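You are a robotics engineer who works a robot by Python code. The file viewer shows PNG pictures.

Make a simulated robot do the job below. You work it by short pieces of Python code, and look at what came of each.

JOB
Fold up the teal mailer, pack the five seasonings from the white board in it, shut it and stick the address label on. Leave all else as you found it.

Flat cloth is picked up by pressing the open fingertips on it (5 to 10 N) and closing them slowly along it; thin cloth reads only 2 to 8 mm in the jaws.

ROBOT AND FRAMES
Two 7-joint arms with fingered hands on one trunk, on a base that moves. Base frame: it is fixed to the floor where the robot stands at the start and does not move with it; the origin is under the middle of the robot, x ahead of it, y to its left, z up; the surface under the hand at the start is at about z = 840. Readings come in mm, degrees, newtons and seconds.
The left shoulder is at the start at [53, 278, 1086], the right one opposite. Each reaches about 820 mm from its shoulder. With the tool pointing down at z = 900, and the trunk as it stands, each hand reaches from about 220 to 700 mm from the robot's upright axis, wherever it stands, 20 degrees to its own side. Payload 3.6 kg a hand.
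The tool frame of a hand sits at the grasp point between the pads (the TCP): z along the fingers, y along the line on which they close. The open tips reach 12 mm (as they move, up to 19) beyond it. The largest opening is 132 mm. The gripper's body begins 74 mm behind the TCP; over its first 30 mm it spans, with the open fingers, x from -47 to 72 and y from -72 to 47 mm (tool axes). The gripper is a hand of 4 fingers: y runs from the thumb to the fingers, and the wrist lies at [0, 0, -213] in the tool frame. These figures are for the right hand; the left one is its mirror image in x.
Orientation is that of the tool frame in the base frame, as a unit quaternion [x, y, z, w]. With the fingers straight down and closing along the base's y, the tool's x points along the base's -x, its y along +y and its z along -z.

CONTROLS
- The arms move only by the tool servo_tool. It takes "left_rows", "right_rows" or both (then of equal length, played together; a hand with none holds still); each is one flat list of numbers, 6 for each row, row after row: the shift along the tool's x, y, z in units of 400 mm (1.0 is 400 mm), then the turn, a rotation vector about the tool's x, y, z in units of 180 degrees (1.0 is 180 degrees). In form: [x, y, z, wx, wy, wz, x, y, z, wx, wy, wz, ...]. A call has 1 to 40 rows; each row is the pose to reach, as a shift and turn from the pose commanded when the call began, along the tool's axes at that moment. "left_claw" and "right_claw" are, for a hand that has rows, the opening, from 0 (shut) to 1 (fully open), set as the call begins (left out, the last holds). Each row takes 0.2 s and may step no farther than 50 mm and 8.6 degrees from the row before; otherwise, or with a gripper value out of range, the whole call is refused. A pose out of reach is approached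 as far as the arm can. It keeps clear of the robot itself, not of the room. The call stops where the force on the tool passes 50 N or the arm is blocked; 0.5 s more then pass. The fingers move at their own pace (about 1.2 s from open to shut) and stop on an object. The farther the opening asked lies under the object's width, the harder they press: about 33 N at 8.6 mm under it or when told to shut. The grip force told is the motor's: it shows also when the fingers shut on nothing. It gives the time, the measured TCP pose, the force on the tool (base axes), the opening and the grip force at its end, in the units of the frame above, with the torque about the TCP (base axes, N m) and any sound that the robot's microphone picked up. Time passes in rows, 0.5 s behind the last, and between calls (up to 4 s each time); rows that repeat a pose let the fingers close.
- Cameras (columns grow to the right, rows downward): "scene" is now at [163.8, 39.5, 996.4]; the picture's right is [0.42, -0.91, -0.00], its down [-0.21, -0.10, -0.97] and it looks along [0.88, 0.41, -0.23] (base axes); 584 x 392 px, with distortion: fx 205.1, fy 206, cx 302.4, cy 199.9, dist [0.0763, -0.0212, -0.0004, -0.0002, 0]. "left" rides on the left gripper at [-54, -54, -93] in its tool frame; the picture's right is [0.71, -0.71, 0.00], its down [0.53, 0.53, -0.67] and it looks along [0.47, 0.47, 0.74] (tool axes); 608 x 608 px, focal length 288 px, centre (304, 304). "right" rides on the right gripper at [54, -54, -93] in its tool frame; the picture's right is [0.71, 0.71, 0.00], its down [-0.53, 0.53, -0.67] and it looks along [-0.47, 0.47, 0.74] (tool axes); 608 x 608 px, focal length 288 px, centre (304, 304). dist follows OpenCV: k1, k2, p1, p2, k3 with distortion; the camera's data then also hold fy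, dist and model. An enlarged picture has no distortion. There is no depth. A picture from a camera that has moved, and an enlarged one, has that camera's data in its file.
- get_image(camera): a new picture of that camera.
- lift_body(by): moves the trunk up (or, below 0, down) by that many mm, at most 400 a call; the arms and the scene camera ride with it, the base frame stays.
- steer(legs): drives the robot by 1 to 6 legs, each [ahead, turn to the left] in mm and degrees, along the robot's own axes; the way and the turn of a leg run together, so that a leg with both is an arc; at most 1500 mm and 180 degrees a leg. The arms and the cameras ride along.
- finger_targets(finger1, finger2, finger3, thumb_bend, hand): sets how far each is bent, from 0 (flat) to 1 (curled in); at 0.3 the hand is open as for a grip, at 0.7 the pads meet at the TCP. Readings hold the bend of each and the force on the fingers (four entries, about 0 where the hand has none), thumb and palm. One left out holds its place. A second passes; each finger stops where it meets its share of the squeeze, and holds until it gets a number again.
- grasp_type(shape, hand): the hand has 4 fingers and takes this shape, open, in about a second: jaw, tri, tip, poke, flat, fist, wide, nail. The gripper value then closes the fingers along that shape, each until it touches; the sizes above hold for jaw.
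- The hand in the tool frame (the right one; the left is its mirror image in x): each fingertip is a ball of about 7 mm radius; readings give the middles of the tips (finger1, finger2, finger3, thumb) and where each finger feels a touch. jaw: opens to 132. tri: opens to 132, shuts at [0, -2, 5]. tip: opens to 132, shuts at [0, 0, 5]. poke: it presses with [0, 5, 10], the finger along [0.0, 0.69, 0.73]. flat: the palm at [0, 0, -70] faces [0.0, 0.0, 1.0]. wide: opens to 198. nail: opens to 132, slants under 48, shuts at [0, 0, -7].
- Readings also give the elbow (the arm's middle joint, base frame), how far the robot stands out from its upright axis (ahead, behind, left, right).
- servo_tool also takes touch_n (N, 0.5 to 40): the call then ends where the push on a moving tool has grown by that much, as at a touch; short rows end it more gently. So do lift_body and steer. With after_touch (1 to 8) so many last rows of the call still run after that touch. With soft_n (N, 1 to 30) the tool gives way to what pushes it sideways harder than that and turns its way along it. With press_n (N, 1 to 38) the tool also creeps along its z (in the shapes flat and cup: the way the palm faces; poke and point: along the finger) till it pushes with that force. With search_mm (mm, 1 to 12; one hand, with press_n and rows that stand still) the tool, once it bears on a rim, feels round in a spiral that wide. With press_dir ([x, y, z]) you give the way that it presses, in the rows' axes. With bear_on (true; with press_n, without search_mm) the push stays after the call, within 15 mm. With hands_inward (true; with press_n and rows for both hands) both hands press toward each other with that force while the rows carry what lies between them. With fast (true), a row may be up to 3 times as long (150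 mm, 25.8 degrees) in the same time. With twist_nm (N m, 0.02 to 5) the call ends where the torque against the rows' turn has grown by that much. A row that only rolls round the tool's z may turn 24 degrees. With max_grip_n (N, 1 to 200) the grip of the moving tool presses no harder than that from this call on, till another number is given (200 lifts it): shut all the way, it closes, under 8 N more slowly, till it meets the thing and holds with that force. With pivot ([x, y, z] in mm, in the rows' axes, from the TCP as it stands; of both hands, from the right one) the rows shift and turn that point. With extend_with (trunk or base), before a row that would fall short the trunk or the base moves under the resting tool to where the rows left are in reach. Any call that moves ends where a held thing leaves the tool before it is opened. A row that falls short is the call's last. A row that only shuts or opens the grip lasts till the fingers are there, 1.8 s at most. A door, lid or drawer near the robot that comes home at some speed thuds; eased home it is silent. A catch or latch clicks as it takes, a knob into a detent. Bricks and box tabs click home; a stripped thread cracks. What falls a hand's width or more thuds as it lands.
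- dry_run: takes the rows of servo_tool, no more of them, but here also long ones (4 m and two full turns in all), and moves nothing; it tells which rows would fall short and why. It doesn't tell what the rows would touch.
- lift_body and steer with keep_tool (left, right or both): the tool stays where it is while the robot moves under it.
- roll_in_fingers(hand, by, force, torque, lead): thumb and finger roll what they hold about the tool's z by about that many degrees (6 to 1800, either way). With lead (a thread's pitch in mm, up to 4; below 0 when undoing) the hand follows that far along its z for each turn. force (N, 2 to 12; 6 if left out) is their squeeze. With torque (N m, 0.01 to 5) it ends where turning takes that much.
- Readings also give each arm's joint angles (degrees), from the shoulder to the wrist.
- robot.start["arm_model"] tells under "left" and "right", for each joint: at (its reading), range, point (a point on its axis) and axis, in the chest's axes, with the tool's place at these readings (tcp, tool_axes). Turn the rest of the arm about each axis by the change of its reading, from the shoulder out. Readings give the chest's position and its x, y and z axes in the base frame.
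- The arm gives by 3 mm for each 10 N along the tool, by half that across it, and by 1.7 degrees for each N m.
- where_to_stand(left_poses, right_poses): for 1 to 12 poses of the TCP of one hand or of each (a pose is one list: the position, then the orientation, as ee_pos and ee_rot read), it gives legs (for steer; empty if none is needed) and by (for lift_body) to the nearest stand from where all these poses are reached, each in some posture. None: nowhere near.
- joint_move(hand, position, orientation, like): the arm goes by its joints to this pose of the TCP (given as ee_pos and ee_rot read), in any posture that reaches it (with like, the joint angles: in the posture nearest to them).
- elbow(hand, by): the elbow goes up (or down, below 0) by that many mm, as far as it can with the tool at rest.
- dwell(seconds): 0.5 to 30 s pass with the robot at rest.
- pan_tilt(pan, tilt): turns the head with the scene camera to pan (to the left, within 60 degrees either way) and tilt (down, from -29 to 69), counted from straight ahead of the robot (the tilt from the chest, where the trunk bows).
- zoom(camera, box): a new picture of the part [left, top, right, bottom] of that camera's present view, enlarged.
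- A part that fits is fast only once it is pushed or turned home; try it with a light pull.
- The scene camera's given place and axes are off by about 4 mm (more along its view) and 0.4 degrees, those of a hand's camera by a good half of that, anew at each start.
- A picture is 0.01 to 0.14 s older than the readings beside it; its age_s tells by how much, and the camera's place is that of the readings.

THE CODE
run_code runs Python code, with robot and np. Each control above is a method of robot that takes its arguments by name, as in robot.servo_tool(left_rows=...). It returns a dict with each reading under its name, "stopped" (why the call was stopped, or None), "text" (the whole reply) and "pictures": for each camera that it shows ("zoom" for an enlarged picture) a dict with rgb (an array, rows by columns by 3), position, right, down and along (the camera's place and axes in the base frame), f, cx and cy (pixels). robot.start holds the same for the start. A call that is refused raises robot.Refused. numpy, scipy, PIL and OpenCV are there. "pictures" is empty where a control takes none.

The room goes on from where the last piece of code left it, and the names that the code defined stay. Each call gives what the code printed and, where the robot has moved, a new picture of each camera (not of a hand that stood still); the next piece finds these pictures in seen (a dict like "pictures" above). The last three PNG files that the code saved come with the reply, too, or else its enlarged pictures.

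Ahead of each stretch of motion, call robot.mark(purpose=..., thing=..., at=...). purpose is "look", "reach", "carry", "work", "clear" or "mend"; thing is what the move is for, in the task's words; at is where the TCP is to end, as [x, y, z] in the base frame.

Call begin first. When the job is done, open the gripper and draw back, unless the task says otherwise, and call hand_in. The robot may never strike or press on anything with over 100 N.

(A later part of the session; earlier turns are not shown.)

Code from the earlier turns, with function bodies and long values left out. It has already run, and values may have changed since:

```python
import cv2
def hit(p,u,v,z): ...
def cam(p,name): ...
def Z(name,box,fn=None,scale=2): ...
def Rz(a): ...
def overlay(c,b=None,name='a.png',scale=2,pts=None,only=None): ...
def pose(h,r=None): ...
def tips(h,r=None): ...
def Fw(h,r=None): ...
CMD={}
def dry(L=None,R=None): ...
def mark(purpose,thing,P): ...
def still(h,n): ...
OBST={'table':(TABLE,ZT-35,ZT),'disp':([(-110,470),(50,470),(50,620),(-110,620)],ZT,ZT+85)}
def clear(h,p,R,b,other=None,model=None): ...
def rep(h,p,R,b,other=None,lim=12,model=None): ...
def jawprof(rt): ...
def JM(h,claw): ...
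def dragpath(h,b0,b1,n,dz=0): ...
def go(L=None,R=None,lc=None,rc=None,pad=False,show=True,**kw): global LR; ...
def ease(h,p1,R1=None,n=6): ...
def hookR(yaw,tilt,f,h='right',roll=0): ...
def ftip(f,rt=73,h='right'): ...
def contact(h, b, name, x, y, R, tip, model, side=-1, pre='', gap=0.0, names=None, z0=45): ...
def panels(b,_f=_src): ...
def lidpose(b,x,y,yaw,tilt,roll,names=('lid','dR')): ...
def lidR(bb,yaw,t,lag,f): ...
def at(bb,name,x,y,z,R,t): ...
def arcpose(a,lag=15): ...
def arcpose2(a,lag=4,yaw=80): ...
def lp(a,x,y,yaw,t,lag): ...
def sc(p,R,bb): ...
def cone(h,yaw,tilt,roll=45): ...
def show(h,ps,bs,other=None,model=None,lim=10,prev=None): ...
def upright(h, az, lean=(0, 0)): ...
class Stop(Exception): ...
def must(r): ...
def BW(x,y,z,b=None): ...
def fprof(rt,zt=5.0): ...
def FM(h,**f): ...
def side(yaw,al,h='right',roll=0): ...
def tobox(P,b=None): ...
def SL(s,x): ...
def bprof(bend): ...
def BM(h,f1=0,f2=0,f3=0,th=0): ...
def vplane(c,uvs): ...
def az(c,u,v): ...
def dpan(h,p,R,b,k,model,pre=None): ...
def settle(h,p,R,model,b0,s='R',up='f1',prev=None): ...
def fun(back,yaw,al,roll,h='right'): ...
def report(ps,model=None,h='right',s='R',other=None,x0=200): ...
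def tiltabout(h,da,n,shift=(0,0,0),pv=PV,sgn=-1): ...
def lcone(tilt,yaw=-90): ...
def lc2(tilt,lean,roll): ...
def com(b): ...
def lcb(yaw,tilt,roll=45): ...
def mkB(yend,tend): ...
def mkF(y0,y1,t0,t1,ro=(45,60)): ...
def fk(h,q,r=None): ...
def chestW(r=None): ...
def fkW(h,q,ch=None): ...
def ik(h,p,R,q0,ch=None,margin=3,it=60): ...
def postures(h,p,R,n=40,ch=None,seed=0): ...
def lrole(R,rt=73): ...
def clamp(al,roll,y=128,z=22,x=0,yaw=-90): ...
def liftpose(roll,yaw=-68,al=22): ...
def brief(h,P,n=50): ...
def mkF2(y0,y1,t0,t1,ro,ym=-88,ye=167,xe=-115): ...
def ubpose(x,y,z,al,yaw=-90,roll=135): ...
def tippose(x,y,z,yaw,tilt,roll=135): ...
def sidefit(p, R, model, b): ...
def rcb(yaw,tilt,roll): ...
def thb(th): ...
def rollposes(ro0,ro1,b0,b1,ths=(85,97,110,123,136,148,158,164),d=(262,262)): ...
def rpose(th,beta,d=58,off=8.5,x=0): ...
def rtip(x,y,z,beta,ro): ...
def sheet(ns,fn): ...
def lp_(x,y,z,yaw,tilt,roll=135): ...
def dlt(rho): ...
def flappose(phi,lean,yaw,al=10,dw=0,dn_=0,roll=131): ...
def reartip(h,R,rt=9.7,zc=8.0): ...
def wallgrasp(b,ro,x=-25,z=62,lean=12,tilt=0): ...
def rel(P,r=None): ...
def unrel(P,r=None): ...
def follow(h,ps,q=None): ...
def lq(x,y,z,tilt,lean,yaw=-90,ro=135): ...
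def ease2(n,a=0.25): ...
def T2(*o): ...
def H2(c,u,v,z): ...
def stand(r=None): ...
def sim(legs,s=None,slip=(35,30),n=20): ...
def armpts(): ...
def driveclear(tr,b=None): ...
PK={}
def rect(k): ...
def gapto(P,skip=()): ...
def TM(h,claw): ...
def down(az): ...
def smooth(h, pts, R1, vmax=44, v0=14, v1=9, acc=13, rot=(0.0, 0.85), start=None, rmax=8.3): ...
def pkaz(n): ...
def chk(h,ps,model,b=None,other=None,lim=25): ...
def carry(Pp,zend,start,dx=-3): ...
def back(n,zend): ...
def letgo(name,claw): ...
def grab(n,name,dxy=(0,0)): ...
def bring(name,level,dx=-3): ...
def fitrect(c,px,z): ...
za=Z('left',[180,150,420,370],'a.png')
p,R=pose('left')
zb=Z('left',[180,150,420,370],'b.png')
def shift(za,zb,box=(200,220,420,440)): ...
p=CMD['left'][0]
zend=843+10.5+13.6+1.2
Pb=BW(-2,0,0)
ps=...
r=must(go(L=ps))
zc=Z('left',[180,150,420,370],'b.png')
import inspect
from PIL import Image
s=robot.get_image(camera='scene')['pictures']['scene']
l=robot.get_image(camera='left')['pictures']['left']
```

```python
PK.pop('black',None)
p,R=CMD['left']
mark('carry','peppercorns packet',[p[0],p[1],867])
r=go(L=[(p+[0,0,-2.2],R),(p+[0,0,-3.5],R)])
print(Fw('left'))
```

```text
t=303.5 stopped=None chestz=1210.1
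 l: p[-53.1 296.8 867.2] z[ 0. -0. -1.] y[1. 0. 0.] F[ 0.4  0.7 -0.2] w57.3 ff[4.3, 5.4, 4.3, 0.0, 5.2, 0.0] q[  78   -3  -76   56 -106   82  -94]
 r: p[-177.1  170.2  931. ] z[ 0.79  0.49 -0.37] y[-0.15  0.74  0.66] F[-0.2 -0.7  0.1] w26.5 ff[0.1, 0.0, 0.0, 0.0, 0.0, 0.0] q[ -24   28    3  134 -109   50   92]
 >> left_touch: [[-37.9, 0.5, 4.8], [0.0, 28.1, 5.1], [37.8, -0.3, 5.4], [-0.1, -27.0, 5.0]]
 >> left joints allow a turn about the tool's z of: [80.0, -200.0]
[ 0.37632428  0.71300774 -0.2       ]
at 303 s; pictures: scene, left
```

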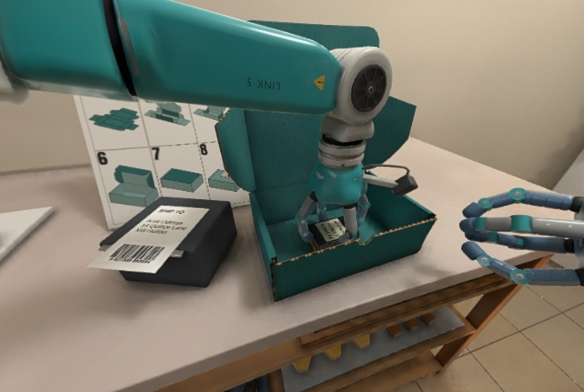

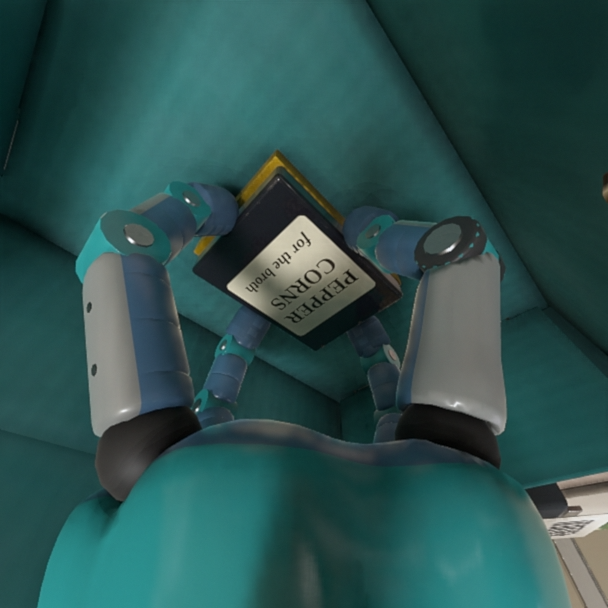

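```python
p,R=CMD['left'];mark('clear','peppercorns packet',p)
r=go(L=[(p+[0,0,-1.0],R)],lc=0.615)
print(r['left_fingertips'])
ps=back('purple',865.5)
print(len(ps));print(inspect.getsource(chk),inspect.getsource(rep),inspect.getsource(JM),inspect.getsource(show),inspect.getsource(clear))
```

```text
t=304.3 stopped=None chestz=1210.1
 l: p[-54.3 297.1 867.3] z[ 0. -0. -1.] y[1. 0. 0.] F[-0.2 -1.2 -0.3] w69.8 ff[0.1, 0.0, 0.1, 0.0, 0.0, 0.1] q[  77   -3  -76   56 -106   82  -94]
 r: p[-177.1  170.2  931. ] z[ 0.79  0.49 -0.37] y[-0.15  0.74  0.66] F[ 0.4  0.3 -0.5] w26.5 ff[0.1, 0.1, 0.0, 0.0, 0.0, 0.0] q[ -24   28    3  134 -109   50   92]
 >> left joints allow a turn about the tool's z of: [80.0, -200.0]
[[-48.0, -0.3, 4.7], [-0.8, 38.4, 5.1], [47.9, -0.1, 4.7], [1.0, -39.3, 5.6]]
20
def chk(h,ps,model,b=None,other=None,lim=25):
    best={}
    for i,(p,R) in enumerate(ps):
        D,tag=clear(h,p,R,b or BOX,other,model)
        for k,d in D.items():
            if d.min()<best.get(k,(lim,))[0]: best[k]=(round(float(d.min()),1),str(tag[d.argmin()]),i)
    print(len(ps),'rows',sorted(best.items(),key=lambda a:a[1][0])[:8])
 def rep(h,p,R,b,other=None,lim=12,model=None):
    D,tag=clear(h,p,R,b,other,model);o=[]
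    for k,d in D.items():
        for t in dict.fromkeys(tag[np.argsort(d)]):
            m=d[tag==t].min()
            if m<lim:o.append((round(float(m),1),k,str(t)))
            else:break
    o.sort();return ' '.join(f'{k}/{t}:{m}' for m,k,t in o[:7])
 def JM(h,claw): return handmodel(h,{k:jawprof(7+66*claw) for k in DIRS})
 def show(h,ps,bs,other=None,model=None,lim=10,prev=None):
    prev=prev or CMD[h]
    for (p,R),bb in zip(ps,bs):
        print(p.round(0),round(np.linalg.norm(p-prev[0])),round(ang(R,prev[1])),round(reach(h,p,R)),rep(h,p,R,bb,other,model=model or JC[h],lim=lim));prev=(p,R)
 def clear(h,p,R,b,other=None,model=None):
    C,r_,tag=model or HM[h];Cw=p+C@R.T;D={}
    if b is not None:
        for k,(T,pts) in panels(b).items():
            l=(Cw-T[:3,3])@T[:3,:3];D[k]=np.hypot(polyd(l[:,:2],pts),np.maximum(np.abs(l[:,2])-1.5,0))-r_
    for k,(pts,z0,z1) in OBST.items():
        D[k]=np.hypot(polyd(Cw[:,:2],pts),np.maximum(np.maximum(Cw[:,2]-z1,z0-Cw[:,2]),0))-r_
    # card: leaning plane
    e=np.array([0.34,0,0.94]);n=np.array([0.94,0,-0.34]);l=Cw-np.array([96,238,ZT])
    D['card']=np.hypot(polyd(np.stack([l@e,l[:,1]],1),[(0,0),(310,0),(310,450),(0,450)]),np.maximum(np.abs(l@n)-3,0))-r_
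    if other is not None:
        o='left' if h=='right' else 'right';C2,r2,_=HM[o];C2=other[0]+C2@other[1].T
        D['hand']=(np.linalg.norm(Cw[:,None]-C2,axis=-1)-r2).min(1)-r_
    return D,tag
at 304 s; pictures: scene, left
```

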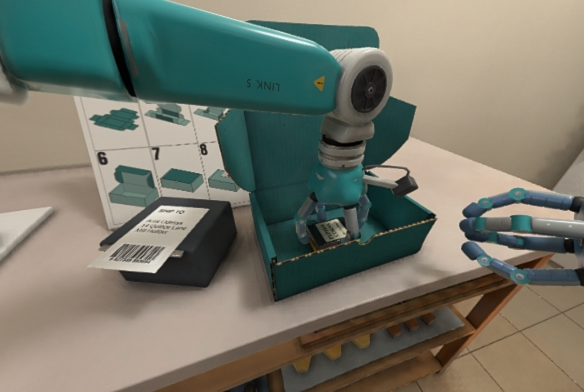

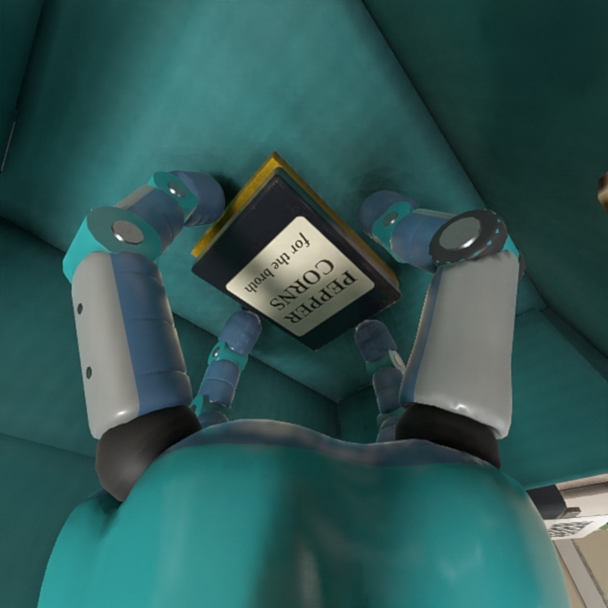

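```python
ps=back('purple',898)
chk('left',ps,JM('left',0.63),other=CMD['right'])
for p,R in ps: print(p.round(0),round(np.degrees(np.arctan2(R[1,1],R[0,1]))))
dry(L=ps);print(OBST.keys())
```

```text
20 rows [('F', (6.8, 'thp', 0)), ('B', (13.8, 'f2p', 0)), ('dL', (14.0, 'f2p', 6)), ('lid', (14.5, 'f2p', 0)), ('base', (21.6, 'thd', 0)), ('table', (24.6, 'thd', 0))]
[-54. 297. 877.] 0
[-54. 297. 898.] 0
[-55. 298. 929.] 0
[-68. 319. 957.] 0
[-85. 363. 959.] 0
[-97. 408. 960.] 0
[-100.  454.  960.] 0
[-99. 501. 960.] 2
[-98. 548. 960.] 5
[-92. 594. 959.] 9
[-74. 637. 955.] 13
[-49. 677. 952.] 16
[-23. 715. 950.] 20
[  8. 750. 950.] 24
[ 42. 782. 950.] 27
[ 78. 812. 950.] 31
[105. 834. 943.] 33
[110. 838. 918.] 33
[111. 839. 903.] 33
[111. 839. 898.] 33
every row is in reach
left fingertips at the last pose, as now bent (base frame): [[417.0, 756.0, 891.0], [401.0, 819.0, 891.0], [337.0, 815.0, 891.0], [351.0, 752.0, 890.0]]
dict_keys(['table', 'disp', 'leg'])
at 304 s; pictures: scene
```

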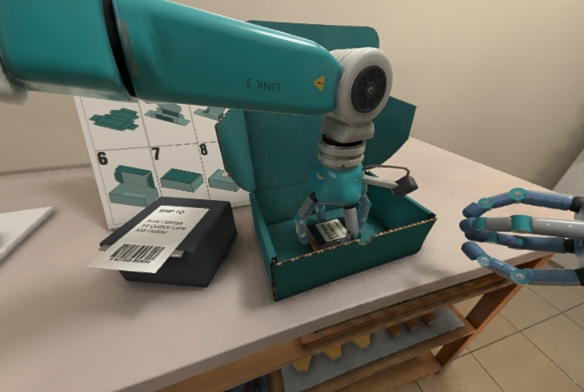

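```python
k=PK['purple'];mark('reach','purple thyme packet',[k['x'],k['y'],866])
r=must(go(L=ps,lc=0.64))
c=cam(robot.get_image(camera='left')['pictures']['left'],'left')
overlay(c,None,'a.png',pts=[[*q,861] for n in PK for q in rect(PK[n])]);
```

```text
t=308.9 stopped=None chestz=1207.9
 l: p[112.5 839.4 896.3] z[-0. -0. -1.] y[ 0.84  0.54 -0.  ] F[1.4 0.2 1.1] w85.4 ff[0.0, 0.0, 0.0, 0.0, 0.0, 0.0] q[  51   72  -60   84  -95   77 -113]
 r: p[-177.1  170.3  931.1] z[ 0.79  0.49 -0.37] y[-0.15  0.74  0.66] F[0.7 0.5 0.2] w26.5 ff[0.1, 0.1, 0.0, 0.0, 0.0, 0.0] q[ -24   28    3  134 -109   50   92]
 >> left joints allow a turn about the tool's z of: [60.0, -280.0]
at 309 s; pictures: scene, left, a.png
```

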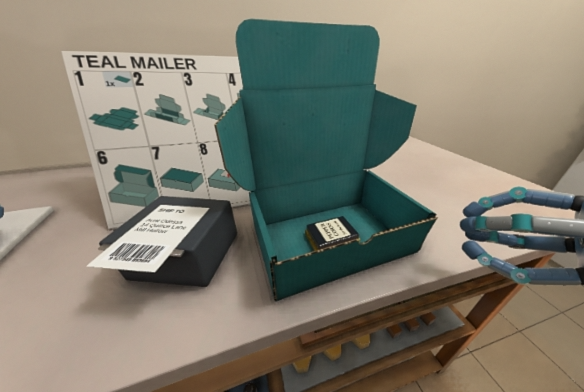

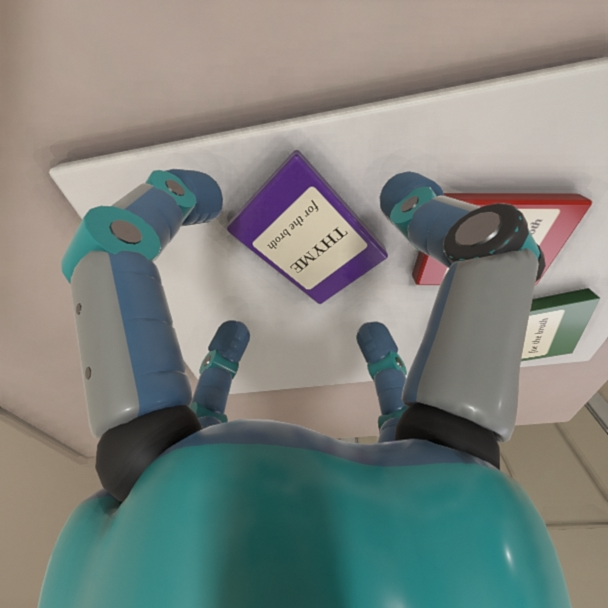

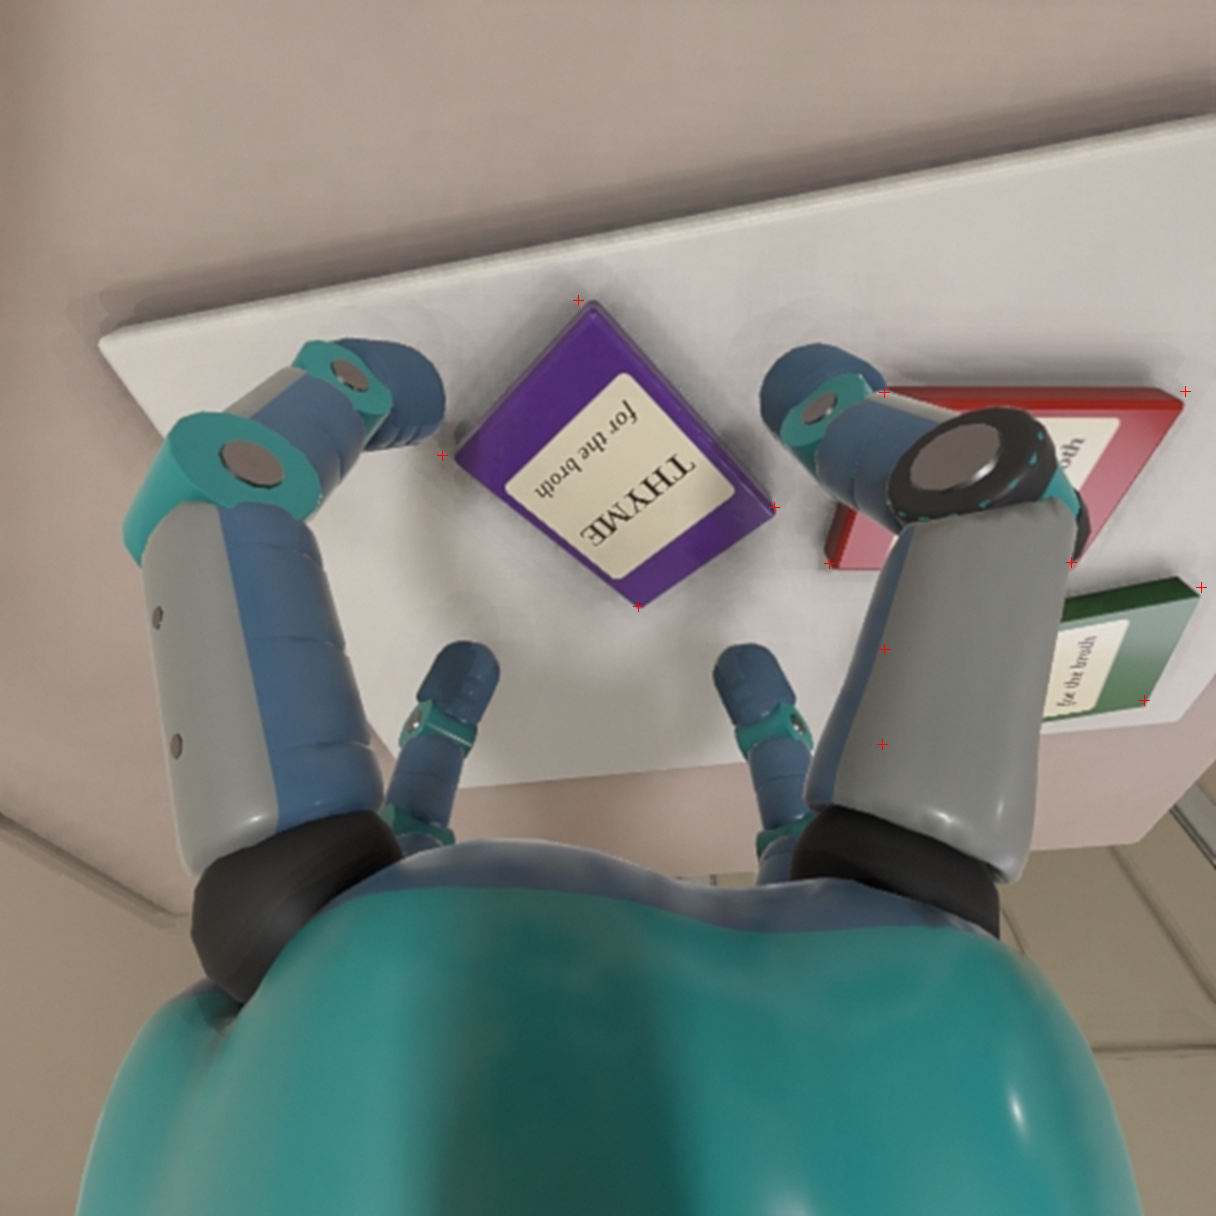

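```python
for z in (858,861,864): print(z,fitrect(c,[(594,307),(776,513),(640,607),(456,458)],z))
```

```text
858 {'x': np.float64(109.7), 'y': np.float64(842.2), 'a': np.float64(-58.6), 'L': np.float64(69.9), 'W': np.float64(49.3)}
861 {'x': np.float64(109.4), 'y': np.float64(840.5), 'a': np.float64(-58.6), 'L': np.float64(68.3), 'W': np.float64(48.2)}
864 {'x': np.float64(109.1), 'y': np.float64(838.8), 'a': np.float64(-58.6), 'L': np.float64(66.8), 'W': np.float64(47.1)}
at 309 s; pictures: none, as the robot has not moved
```

```python
PK['purple'].update(x=109.5,y=841,a=-58.3)
k=PK['purple'];Rg=down(pkaz('purple'))
r=must(go(L=smooth('left',[[k['x'],k['y'],880],[k['x'],k['y'],865]],Rg,v0=13,v1=6,acc=8),show=True))
```

```text
t=310.0 stopped=None chestz=1207.9
 l: p[108.  840.  865.1] z[ 0.  0. -1.] y[0.85 0.53 0.  ] F[ 0.7 -0.2  1.9] w85.2 ff[1.2, 0.2, 0.1, 0.0, 0.0, 0.0] q[  48   71  -61   83  -97   74 -114]
 r: p[-177.3  170.2  931.1] z[ 0.79  0.49 -0.37] y[-0.15  0.74  0.66] F[-0.6  0.2  0.5] w26.5 ff[0.0, 0.0, 0.1, 0.0, 0.1, 0.0] q[ -24   28    3  134 -109   50   92]
 >> left_touch: [[-51.5, -1.3, 13.1], -, -, -]
 >> left joints allow a turn about the tool's z of: [50.0, -290.0]
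at 310 s; pictures: scene, left
```

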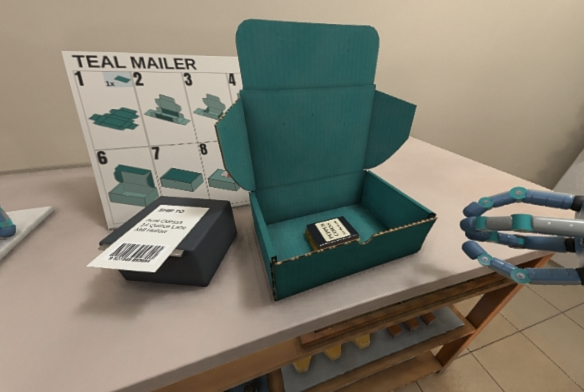

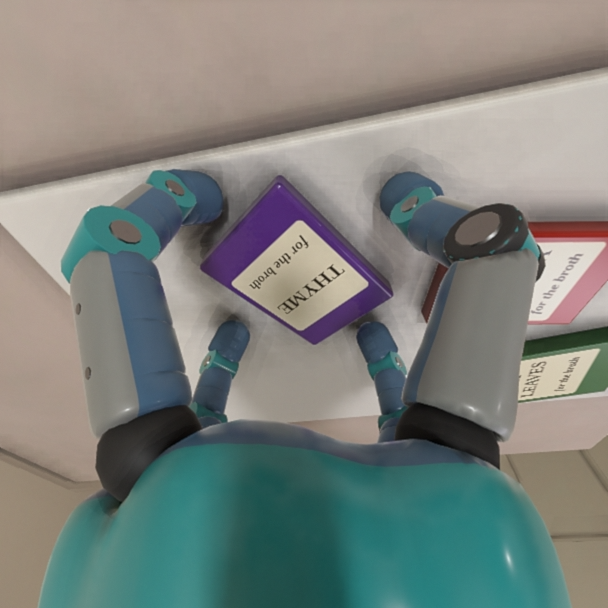

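```python
r=go(L=still('left',6),lc=0.0,max_grip_n=6,press_n=3)
print(r['left_fingertips'])
```

```text
t=312.6 stopped=None chestz=1207.8
 l: p[108.1 840.5 864.9] z[ 0.  0. -1.] y[0.85 0.53 0.  ] F[-0.3  0.3  2.7] w51.8 ff[7.3, 5.9, 5.5, 0.0, 5.6, 0.0] q[  48   71  -61   83  -97   74 -114]
 r: p[-177.4  170.3  931.1] z[ 0.79  0.49 -0.37] y[-0.15  0.74  0.66] F[ 0.7 -0.5  0.6] w26.5 ff[0.1, 0.0, 0.1, 0.0, 0.1, 0.1] q[ -24   28    3  134 -109   50   92]
 >> left_mean force: [0.08, -0.19, 2.89]
 >> left_touch: [[-36.7, 0.0, 6.0], [0.1, 26.9, 5.5], [35.0, -0.2, 6.2], [0.2, -23.1, 5.0]]
 >> right_mean force: [0.21, 0.03, 0.16]
 >> left joints allow a turn about the tool's z of: [50.0, -290.0]
[[-39.2, 0.2, 4.6], [-0.5, 32.2, 5.0], [39.6, 0.3, 5.2], [0.0, -27.2, 5.5]]
at 313 s; pictures: scene, left
```

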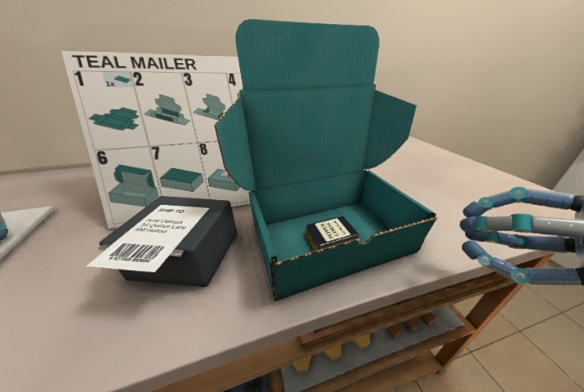

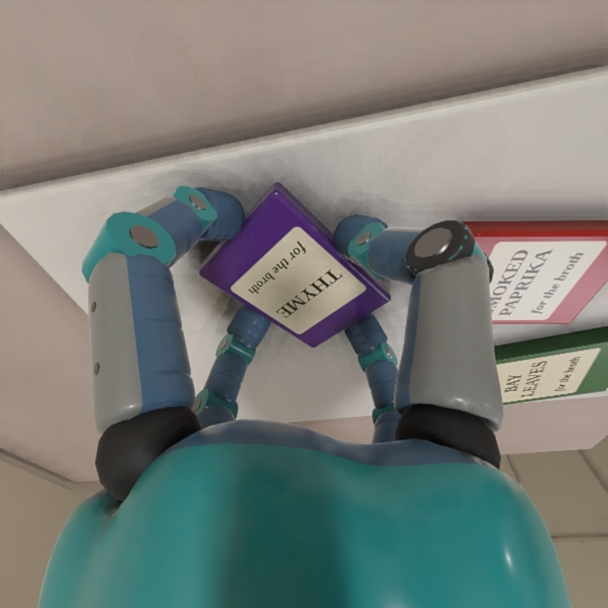

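```python
def carry2(zend,dx):
    p0,R0=CMD['left'];Pp=p0.copy()
    Pb=BW(dx,0,0);Pb[2]=zend
    mid=np.array([min(Pp[0]-45,0.35*Pp[0]+0.65*-95),0.5*(Pp[1]+590),952.])
    return smooth('left',[Pp+[-2,-1,28],mid,[-94,560,960],[-96,440,960],[Pb[0]-16,Pb[1]+26,960],[Pb[0]-1,Pb[1]+1,940],Pb],down(0),rot=(0.05,0.72),v0=8,v1=5,acc=11,vmax=46)
ps=carry2(876.0,-3)
chk('left',ps,JM('left',0.5),other=CMD['right'])
mark('carry','thyme packet',ps[-1][0])
r=go(L=ps)
print(r['left_fingertips'])
```

```text
21 rows [('F', (11.3, 'thp', 20)), ('dL', (15.8, 'f2p', 13)), ('B', (17.7, 'f2p', 20)), ('lid', (18.6, 'f2p', 19)), ('table', (18.8, 'thd', 0)), ('base', (20.7, 'f1d', 20))]
t=317.3 stopped=None chestz=1209.6
 l: p[-54.  296.1 877.7] z[-0. -0. -1.] y[ 1.  0. -0.] F[-0.4 -0.6  1.5] w50.2 ff[5.4, 5.5, 5.3, 0.1, 4.7, 0.0] q[  78   -2  -75   56 -105   82  -94]
 r: p[-177.3  170.2  931.1] z[ 0.79  0.49 -0.37] y[-0.15  0.74  0.66] F[0.1 0.2 0.6] w26.5 ff[0.0, 0.1, 0.1, 0.1, 0.0, 0.1] q[ -24   28    3  134 -109   50   92]
 >> left_touch: [[-35.3, 0.0, 4.7], [0.0, 27.1, 4.5], [35.0, -0.3, 5.0], [1.2, -23.2, 6.3]]
 >> left joints allow a turn about the tool's z of: [70.0, -210.0]
[[-40.0, -1.0, 5.7], [0.0, 31.0, 4.3], [39.9, -1.0, 4.9], [0.2, -27.0, 6.2]]
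at 317 s; pictures: scene, left
```

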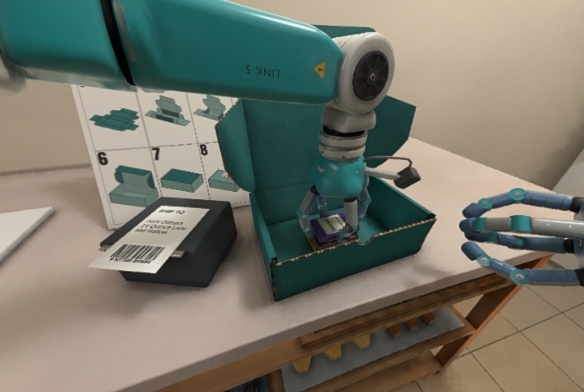

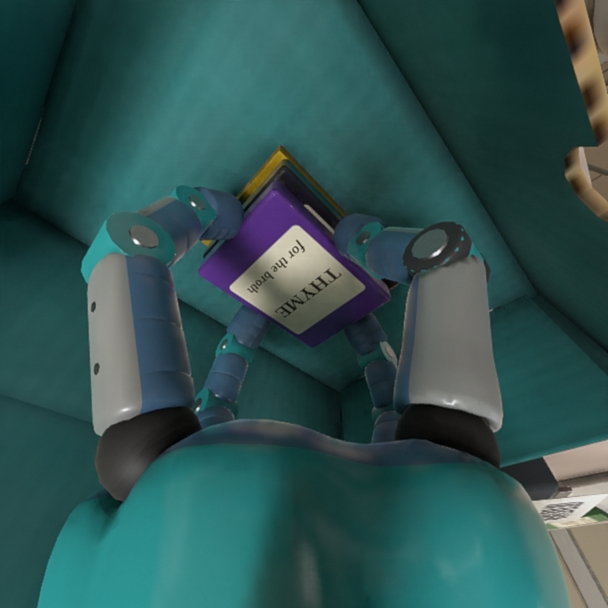

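```python
r=letgo('thyme packet',0.615)
ps=back('red',897)
chk('left',ps,JM('left',0.62),other=CMD['right'])
print(r['left_fingertips'])
assert max(r['left_finger forces'])<0.8
k=PK['red'];mark('reach','red paprika packet',[k['x'],k['y'],865])
r=must(go(L=ps))
c=cam(robot.get_image(camera='left')['pictures']['left'],'left')
PK.pop('purple')
overlay(c,None,'a.png',pts=[[*q,861] for n in PK for q in rect(PK[n])]);
```

```text
t=318.0 stopped=None chestz=1209.6
 l: p[-53.9 295.4 878.5] z[-0. -0. -1.] y[ 1.  0. -0.] F[ 0.6 -0.2 -1. ] w54.3 ff[0.0, 0.1, 0.1, 0.0, 0.1, 0.0] q[  78   -2  -75   57 -105   82  -94]
 r: p[-177.1  170.2  931. ] z[ 0.79  0.49 -0.37] y[-0.15  0.74  0.66] F[ 0.  -0.2  0. ] w26.5 ff[0.0, 0.0, 0.1, 0.1, 0.1, 0.0] q[ -24   28    3  134 -109   50   92]
 >> left joints allow a turn about the tool's z of: [80.0, -210.0]
21 rows [('dL', (11.4, 'f2p', 6)), ('F', (11.9, 'thp', 0)), ('lid', (14.3, 'f2p', 0)), ('B', (15.0, 'f2p', 0))]
[[-43.0, -0.3, 4.9], [0.0, 33.7, 5.3], [41.8, 0.0, 4.3], [-0.1, -29.3, 5.6]]
t=322.7 stopped=None chestz=1209.1
 l: p[ 17.5 862.3 898.4] z[ 0.  0. -1.] y[0.21 0.98 0.  ] F[ 0.1 -0.4 -1.2] w81.2 ff[0.0, 0.0, 0.1, 0.1, 0.0, 0.0] q[ 38  88 -56 108 -95  70 -59]
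 r: p[-177.2  170.3  931.1] z[ 0.79  0.49 -0.37] y[-0.15  0.74  0.66] F[-0.1  0.6  0.4] w26.5 ff[0.0, 0.0, 0.0, 0.1, 0.0, 0.1] q[ -24   28    3  134 -109   50   92]
 >> left joints allow a turn about the tool's z of: [110.0, -230.0]
at 323 s; pictures: scene, left, a.png
```

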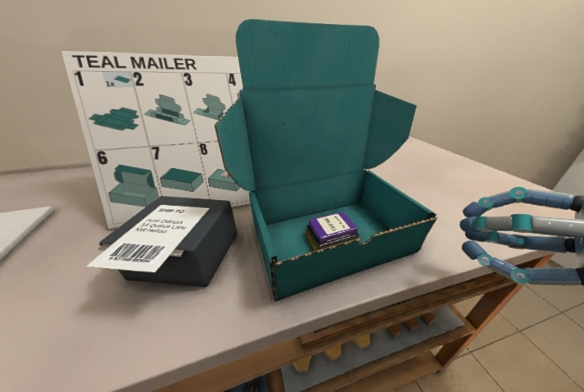

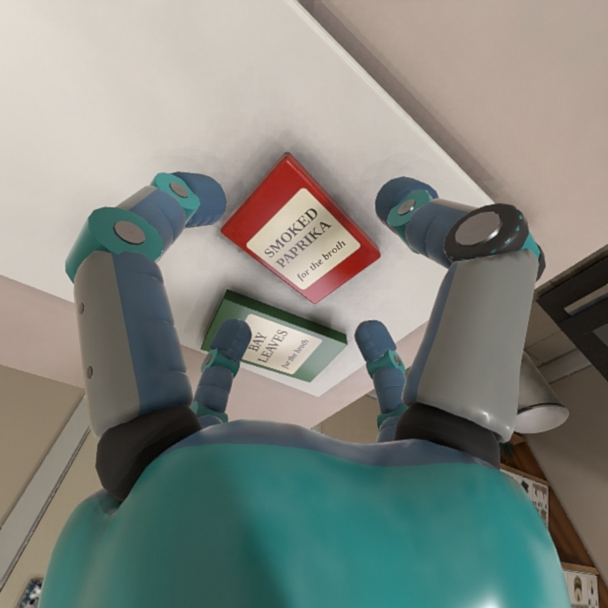

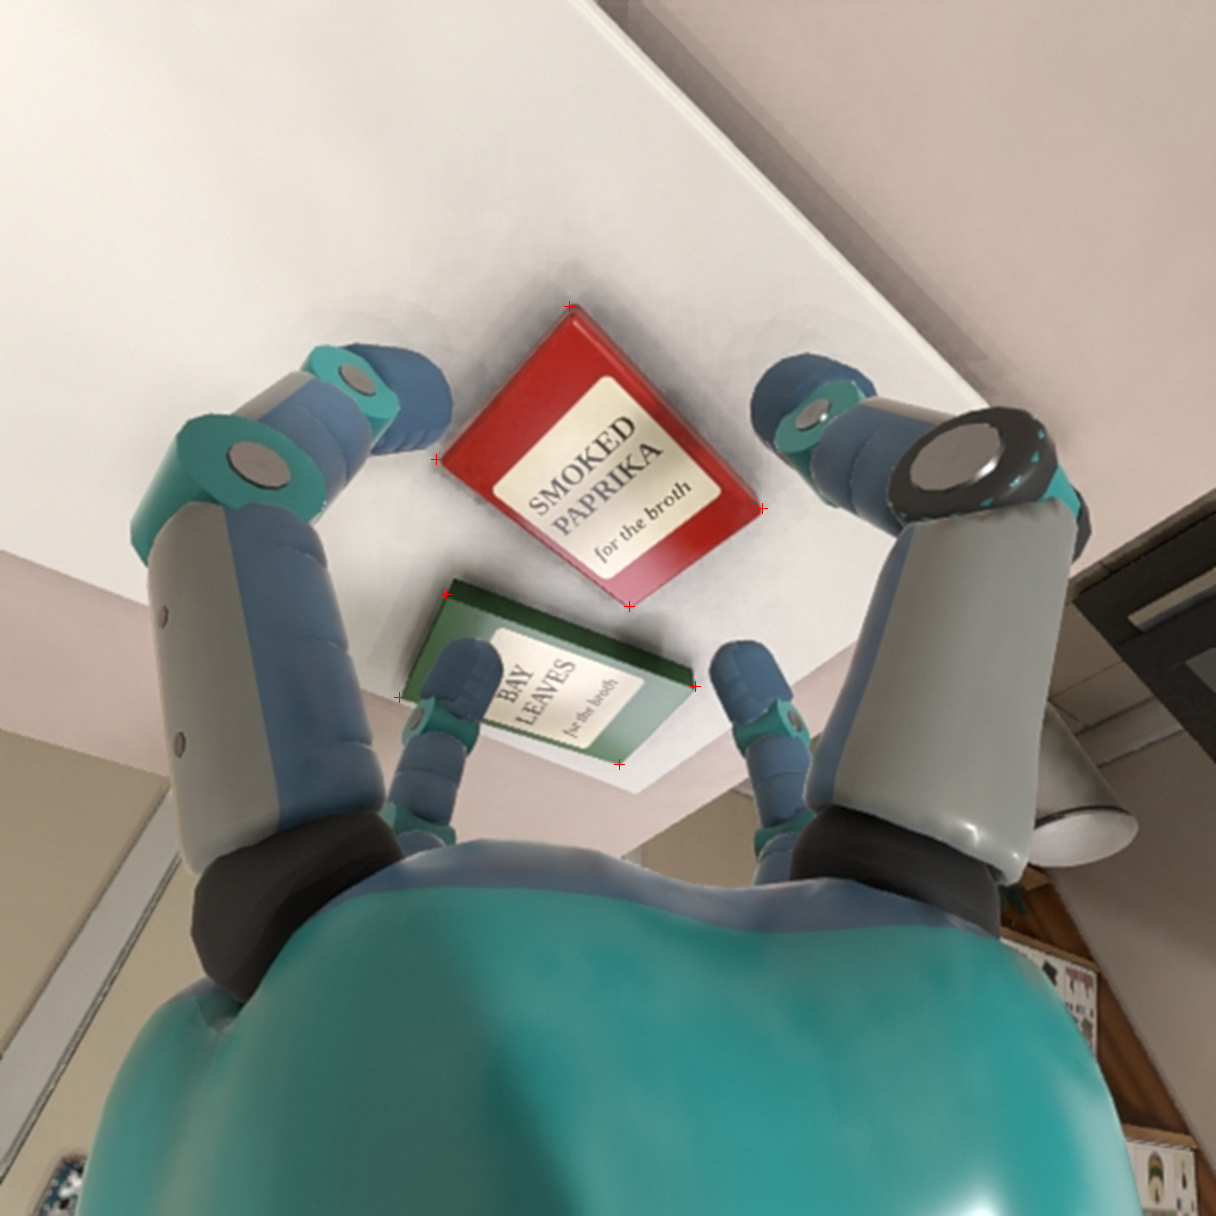

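```python
k=PK['red'];Rg=down(pkaz('red'));G=np.array([k['x'],k['y'],0])-6*Rg[:,1]
r=must(go(L=smooth('left',[G+[0,0,882],G+[0,0,865]],Rg,v0=13,v1=6,acc=8),show=True))
if abs(Fw('left')[2])<5:
    r=go(L=still('left',6),lc=0.0,max_grip_n=6,press_n=3)
    print(r['left_fingertips'])
```

```text
t=324.0 stopped=None chestz=1209.1
 l: p[ 17.1 854.3 865.2] z[ 0.  0. -1.] y[0.21 0.98 0.  ] F[0.5 0.9 2. ] w81.0 ff[0.9, 0.5, 0.3, 0.1, 0.1, 0.1] q[ 37  84 -58 106 -99  68 -58]
 r: p[-177.4  170.2  931.1] z[ 0.79  0.49 -0.37] y[-0.15  0.74  0.66] F[-0.2  0.3  0.3] w26.5 ff[0.0, 0.1, 0.0, 0.0, 0.0, 0.0] q[ -24   28    3  134 -109   50   92]
 >> left_touch: [[-49.3, -0.9, 13.0], [1.8, 48.9, 12.4], -, -]
 >> left joints allow a turn about the tool's z of: [110.0, -230.0]
t=327.0 stopped=None chestz=1209.1
 l: p[ 17.3 854.7 864. ] z[-0.  0. -1.] y[0.21 0.98 0.  ] F[-1.2 -0.3  3.7] w49.8 ff[5.6, 6.8, 7.5, 0.0, 4.1, 0.0] q[ 37  84 -58 106 -99  68 -58]
 r: p[-177.5  170.2  931.2] z[ 0.79  0.49 -0.37] y[-0.15  0.74  0.66] F[-0.5  1.4  0.2] w26.5 ff[0.1, 0.0, 0.0, 0.1, 0.0, 0.0] q[ -24   28    3  134 -109   50   92]
 >> left_mean force: [-0.71, -0.13, 3.01]
 >> left_touch: [[-36.4, -0.7, 5.9], [-0.6, 32.8, 6.4], [36.2, -0.1, 8.5], [-0.2, -18.4, 5.2]]
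 >> right_mean force: [-0.22, 0.18, 0.1]
 >> left joints allow a turn about the tool's z of: [110.0, -230.0]
[[-40.9, -0.5, 5.0], [0.1, 35.7, 5.0], [39.6, 0.1, 4.7], [0.3, -22.6, 4.8]]
at 327 s; pictures: scene, left
```

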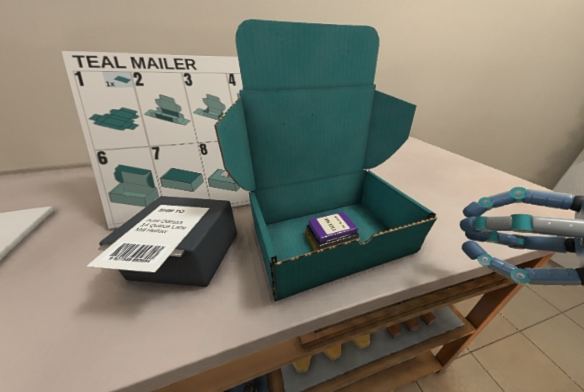

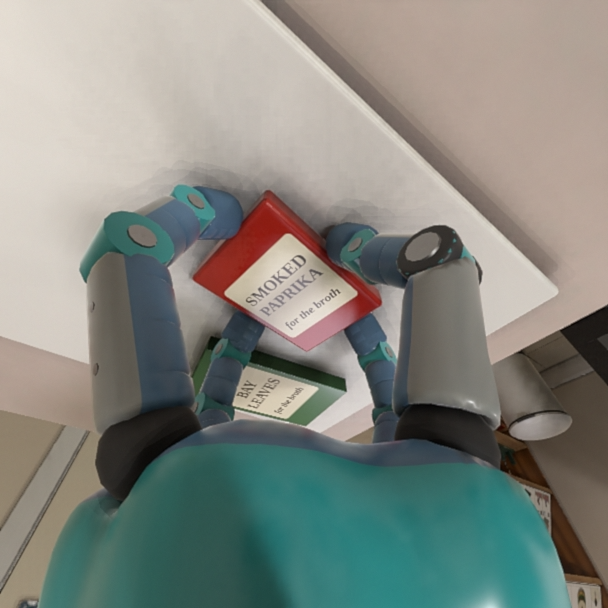

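```python
ps=carry2(886.3,-7)
chk('left',ps,JM('left',0.42),other=CMD['right']);chk('left',ps[-4:],JM('left',0.615),other=CMD['right'])
mark('carry','paprika packet',ps[-1][0])
r=go(L=ps)
print(r['left_fingertips'])
```

```text
20 rows [('F', (13.1, 'thp', 19)), ('dL', (15.2, 'f2p', 12)), ('table', (17.6, 'f1d', 0))]
4 rows [('F', (8.2, 'thp', 3)), ('lid', (18.6, 'f2p', 3)), ('B', (18.8, 'f2p', 3))]
t=331.5 stopped=None chestz=1209.1
 l: p[-59.2 294.6 888. ] z[ 0.   -0.01 -1.  ] y[ 1. -0.  0.] F[0.6 0.1 2.9] w50.2 ff[4.5, 5.7, 5.1, 0.0, 4.2, 0.0] q[  79   -2  -74   59 -105   84  -92]
 r: p[-177.1  170.3  931.1] z[ 0.79  0.49 -0.37] y[-0.15  0.74  0.66] F[-0.6  0.9  0.3] w26.5 ff[0.1, 0.1, 0.1, 0.0, 0.0, 0.0] q[ -24   28    3  134 -109   50   92]
 >> left_touch: [[-36.0, 0.2, 3.9], [-0.1, 32.5, 5.1], [33.5, 0.1, 5.1], [-0.3, -18.1, 5.5]]
 >> left joints allow a turn about the tool's z of: [80.0, -210.0]
[[-40.9, -0.5, 5.0], [0.1, 35.7, 5.0], [39.6, 0.1, 4.7], [0.3, -22.6, 4.8]]
at 331 s; pictures: scene, left
```

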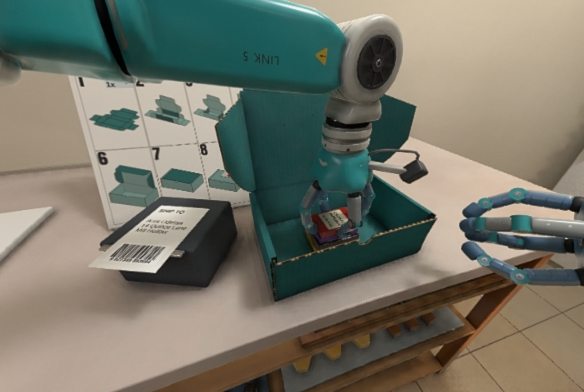

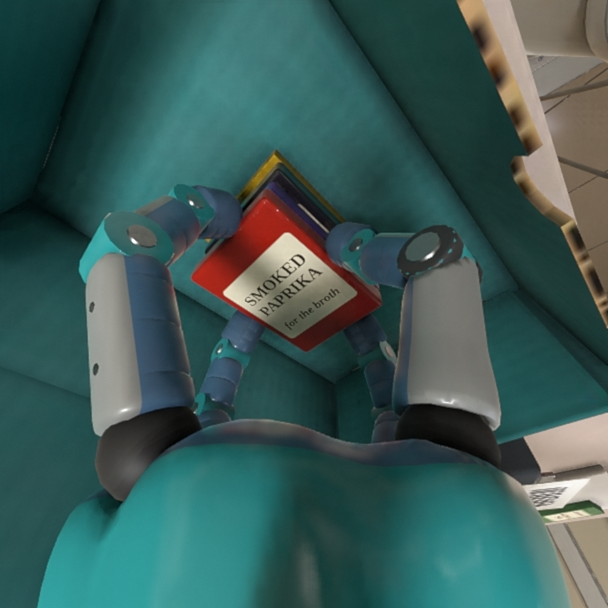

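```python
r=letgo('paprika packet',0.615)
ps=back('green',915)
ps=smooth('left',[[CMD['left'][0][0]-1,CMD['left'][0][1]+1,938],[-72,322,958],[-100,440,960],[-98,560,960],[-60,770,955],[PK['green']['x']-4,PK['green']['y']-14,940],[PK['green']['x'],PK['green']['y'],915]],down(pkaz('green')),rot=(0.3,0.94),v0=10,v1=12,acc=11,vmax=48)
chk('left',ps,JM('left',0.62),other=CMD['right'])
print(r['left_fingertips'])
assert max(r['left_finger forces'])<0.8
k=PK['green'];mark('reach','green bay-leaf packet',[k['x'],k['y'],865])
r=must(go(L=ps))
c=cam(robot.get_image(camera='left')['pictures']['left'],'left')
PK.pop('red')
overlay(c,None,'a.png',pts=[[*q,861] for n in PK for q in rect(PK[n])]);
```

```text
t=332.2 stopped=None chestz=1209.0
 l: p[-58.8 293.9 888.2] z[ 0.   -0.01 -1.  ] y[1. 0. 0.] F[ 0.7  0.9 -0.2] w54.7 ff[0.0, 0.0, 0.0, 0.1, 0.0, 0.1] q[  79   -2  -74   59 -105   84  -92]
 r: p[-177.1  170.2  931. ] z[ 0.79  0.49 -0.37] y[-0.15  0.74  0.66] F[-0.2  0.4 -0.4] w26.5 ff[0.0, 0.1, 0.0, 0.0, 0.0, 0.0] q[ -24   28    3  134 -109   50   92]
 >> left joints allow a turn about the tool's z of: [80.0, -210.0]
21 rows [('F', (12.4, 'thm', 0)), ('dL', (14.6, 'f2p', 6)), ('lid', (20.1, 'f2p', 0)), ('B', (23.8, 'f2p', 0))]
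[[-42.6, -0.4, 4.9], [-0.7, 37.9, 5.1], [41.3, -0.5, 5.2], [0.5, -26.4, 4.5]]
t=336.8 stopped=None chestz=1212.1
 l: p[ -4.5 942.5 918.5] z[-0.    0.01 -1.  ] y[-0.08  1.    0.01] F[-0.5  0.4 -0.1] w81.3 ff[0.0, 0.0, 0.1, 0.1, 0.0, 0.0] q[ 30 100 -54 106 -86  63 -56]
 r: p[-177.3  170.4  931.1] z[ 0.79  0.49 -0.37] y[-0.15  0.74  0.66] F[ 0.3  0.3 -0.2] w26.5 ff[0.1, 0.0, 0.0, 0.1, 0.1, 0.1] q[ -24   28    3  133 -108   50   92]
 >> left joints allow a turn about the tool's z of: [110.0, -220.0]
at 337 s; pictures: scene, left, a.png
```

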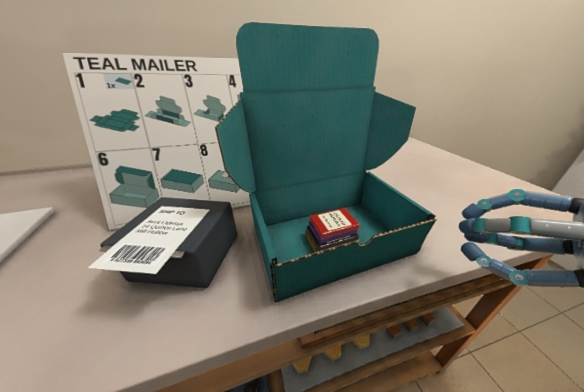

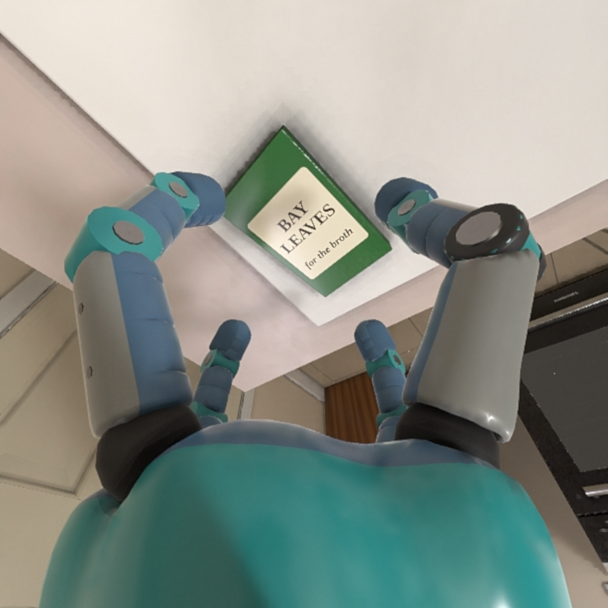

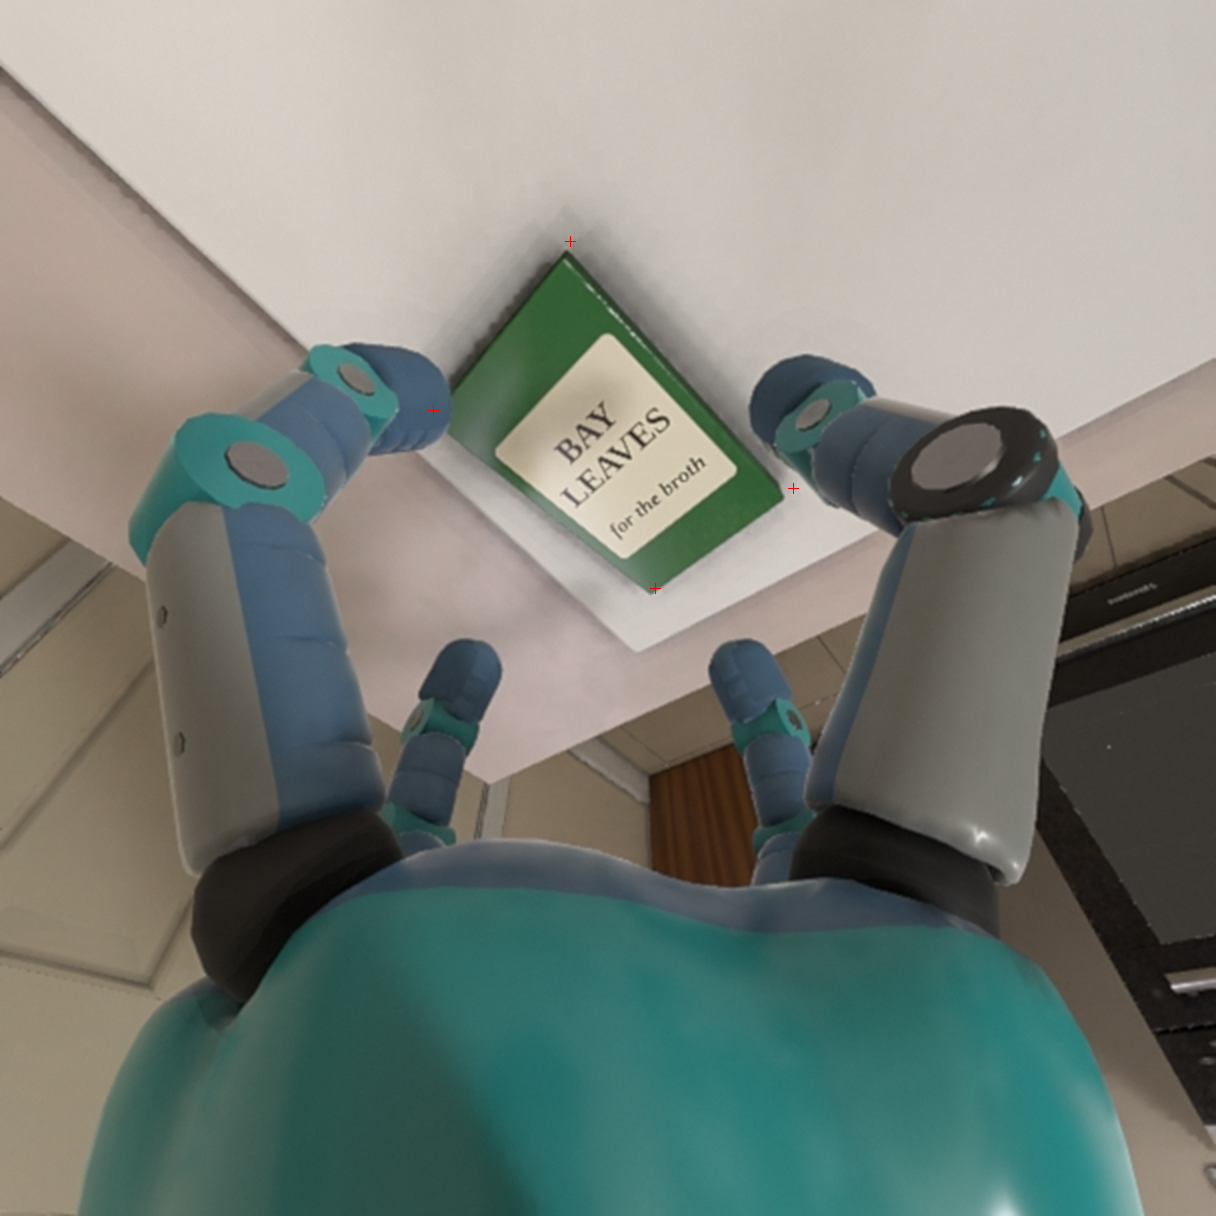

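```python
for z in (858,861,864): print(z,fitrect(c,[(567,256),(783,497),(651,593),(438,417)],z))
g=fitrect(c,[(567,256),(783,497),(651,593),(438,417)],859.5)
Rg=Rz(g['a'])
for u,v in [(636,652),(500,530),(200,247),(760,592)]:
    P=hit(c,u/2,v/2,850);print(P.round(1),((P-[g['x'],g['y'],0])@Rg).round(1))
print(g)
```

```text
858 {'x': np.float64(-10.8), 'y': np.float64(944.3), 'a': np.float64(4.1), 'L': np.float64(89.3), 'W': np.float64(54.2)}
861 {'x': np.float64(-9.5), 'y': np.float64(943.3), 'a': np.float64(4.1), 'L': np.float64(87.6), 'W': np.float64(53.2)}
864 {'x': np.float64(-8.3), 'y': np.float64(942.3), 'a': np.float64(4.1), 'L': np.float64(85.8), 'W': np.float64(52.1)}
[-84.4 996.8 850. ] [-70.2  58.2 850. ]
[ -8.1 994.1 850. ] [  5.7  50.  850. ]
[ 94.5 987.6 850. ] [107.6  36.2 850. ]
[-89.  941.9 850. ] [-78.7   3.7 850. ]
{'x': np.float64(-10.2), 'y': np.float64(943.8), 'a': np.float64(4.1), 'L': np.float64(88.5), 'W': np.float64(53.7)}
at 337 s; pictures: none, as the robot has not moved
```

```python
PK['green']=g;k=g;Rg=down(pkaz('green'));G=np.array([k['x'],k['y'],0])-1*Rg[:,1]
ps=[(G+[3,0,911],Rg),(G+[2,0,902],Rg),(G+[1,0,893],Rg),(G+[0,0,884],Rg),(G+[0,0,876],Rg),(G+[0,0,869.5],Rg),(G+[0,0,865.5],Rg)]
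r=must(go(L=ps,lc=0.80,touch_n=None) if False else go(L=ps,lc=0.80))
print(r['left_fingertips'])
```

```text
t=338.6 stopped=None chestz=1212.2
 l: p[-10.4 942.7 865.8] z[ 0. -0. -1.] y[-0.08  1.   -0.  ] F[-0.2  0.1  0.7] w104.3 ff[0.0, 0.0, 0.0, 0.0, 0.0, 0.1] q[ 27  95 -56 104 -91  58 -55]
 r: p[-177.2  170.3  931.1] z[ 0.79  0.49 -0.37] y[-0.15  0.74  0.66] F[ 0.  -0.8  0. ] w26.5 ff[0.1, 0.1, 0.0, 0.0, 0.0, 0.0] q[ -24   28    3  133 -108   50   92]
 >> left joints allow a turn about the tool's z of: [110.0, -220.0]
[[-59.4, 0.4, 6.3], [-0.2, 59.2, 6.7], [58.7, 0.0, 5.7], [-0.3, -58.7, 6.1]]
at 339 s; pictures: scene, left
```

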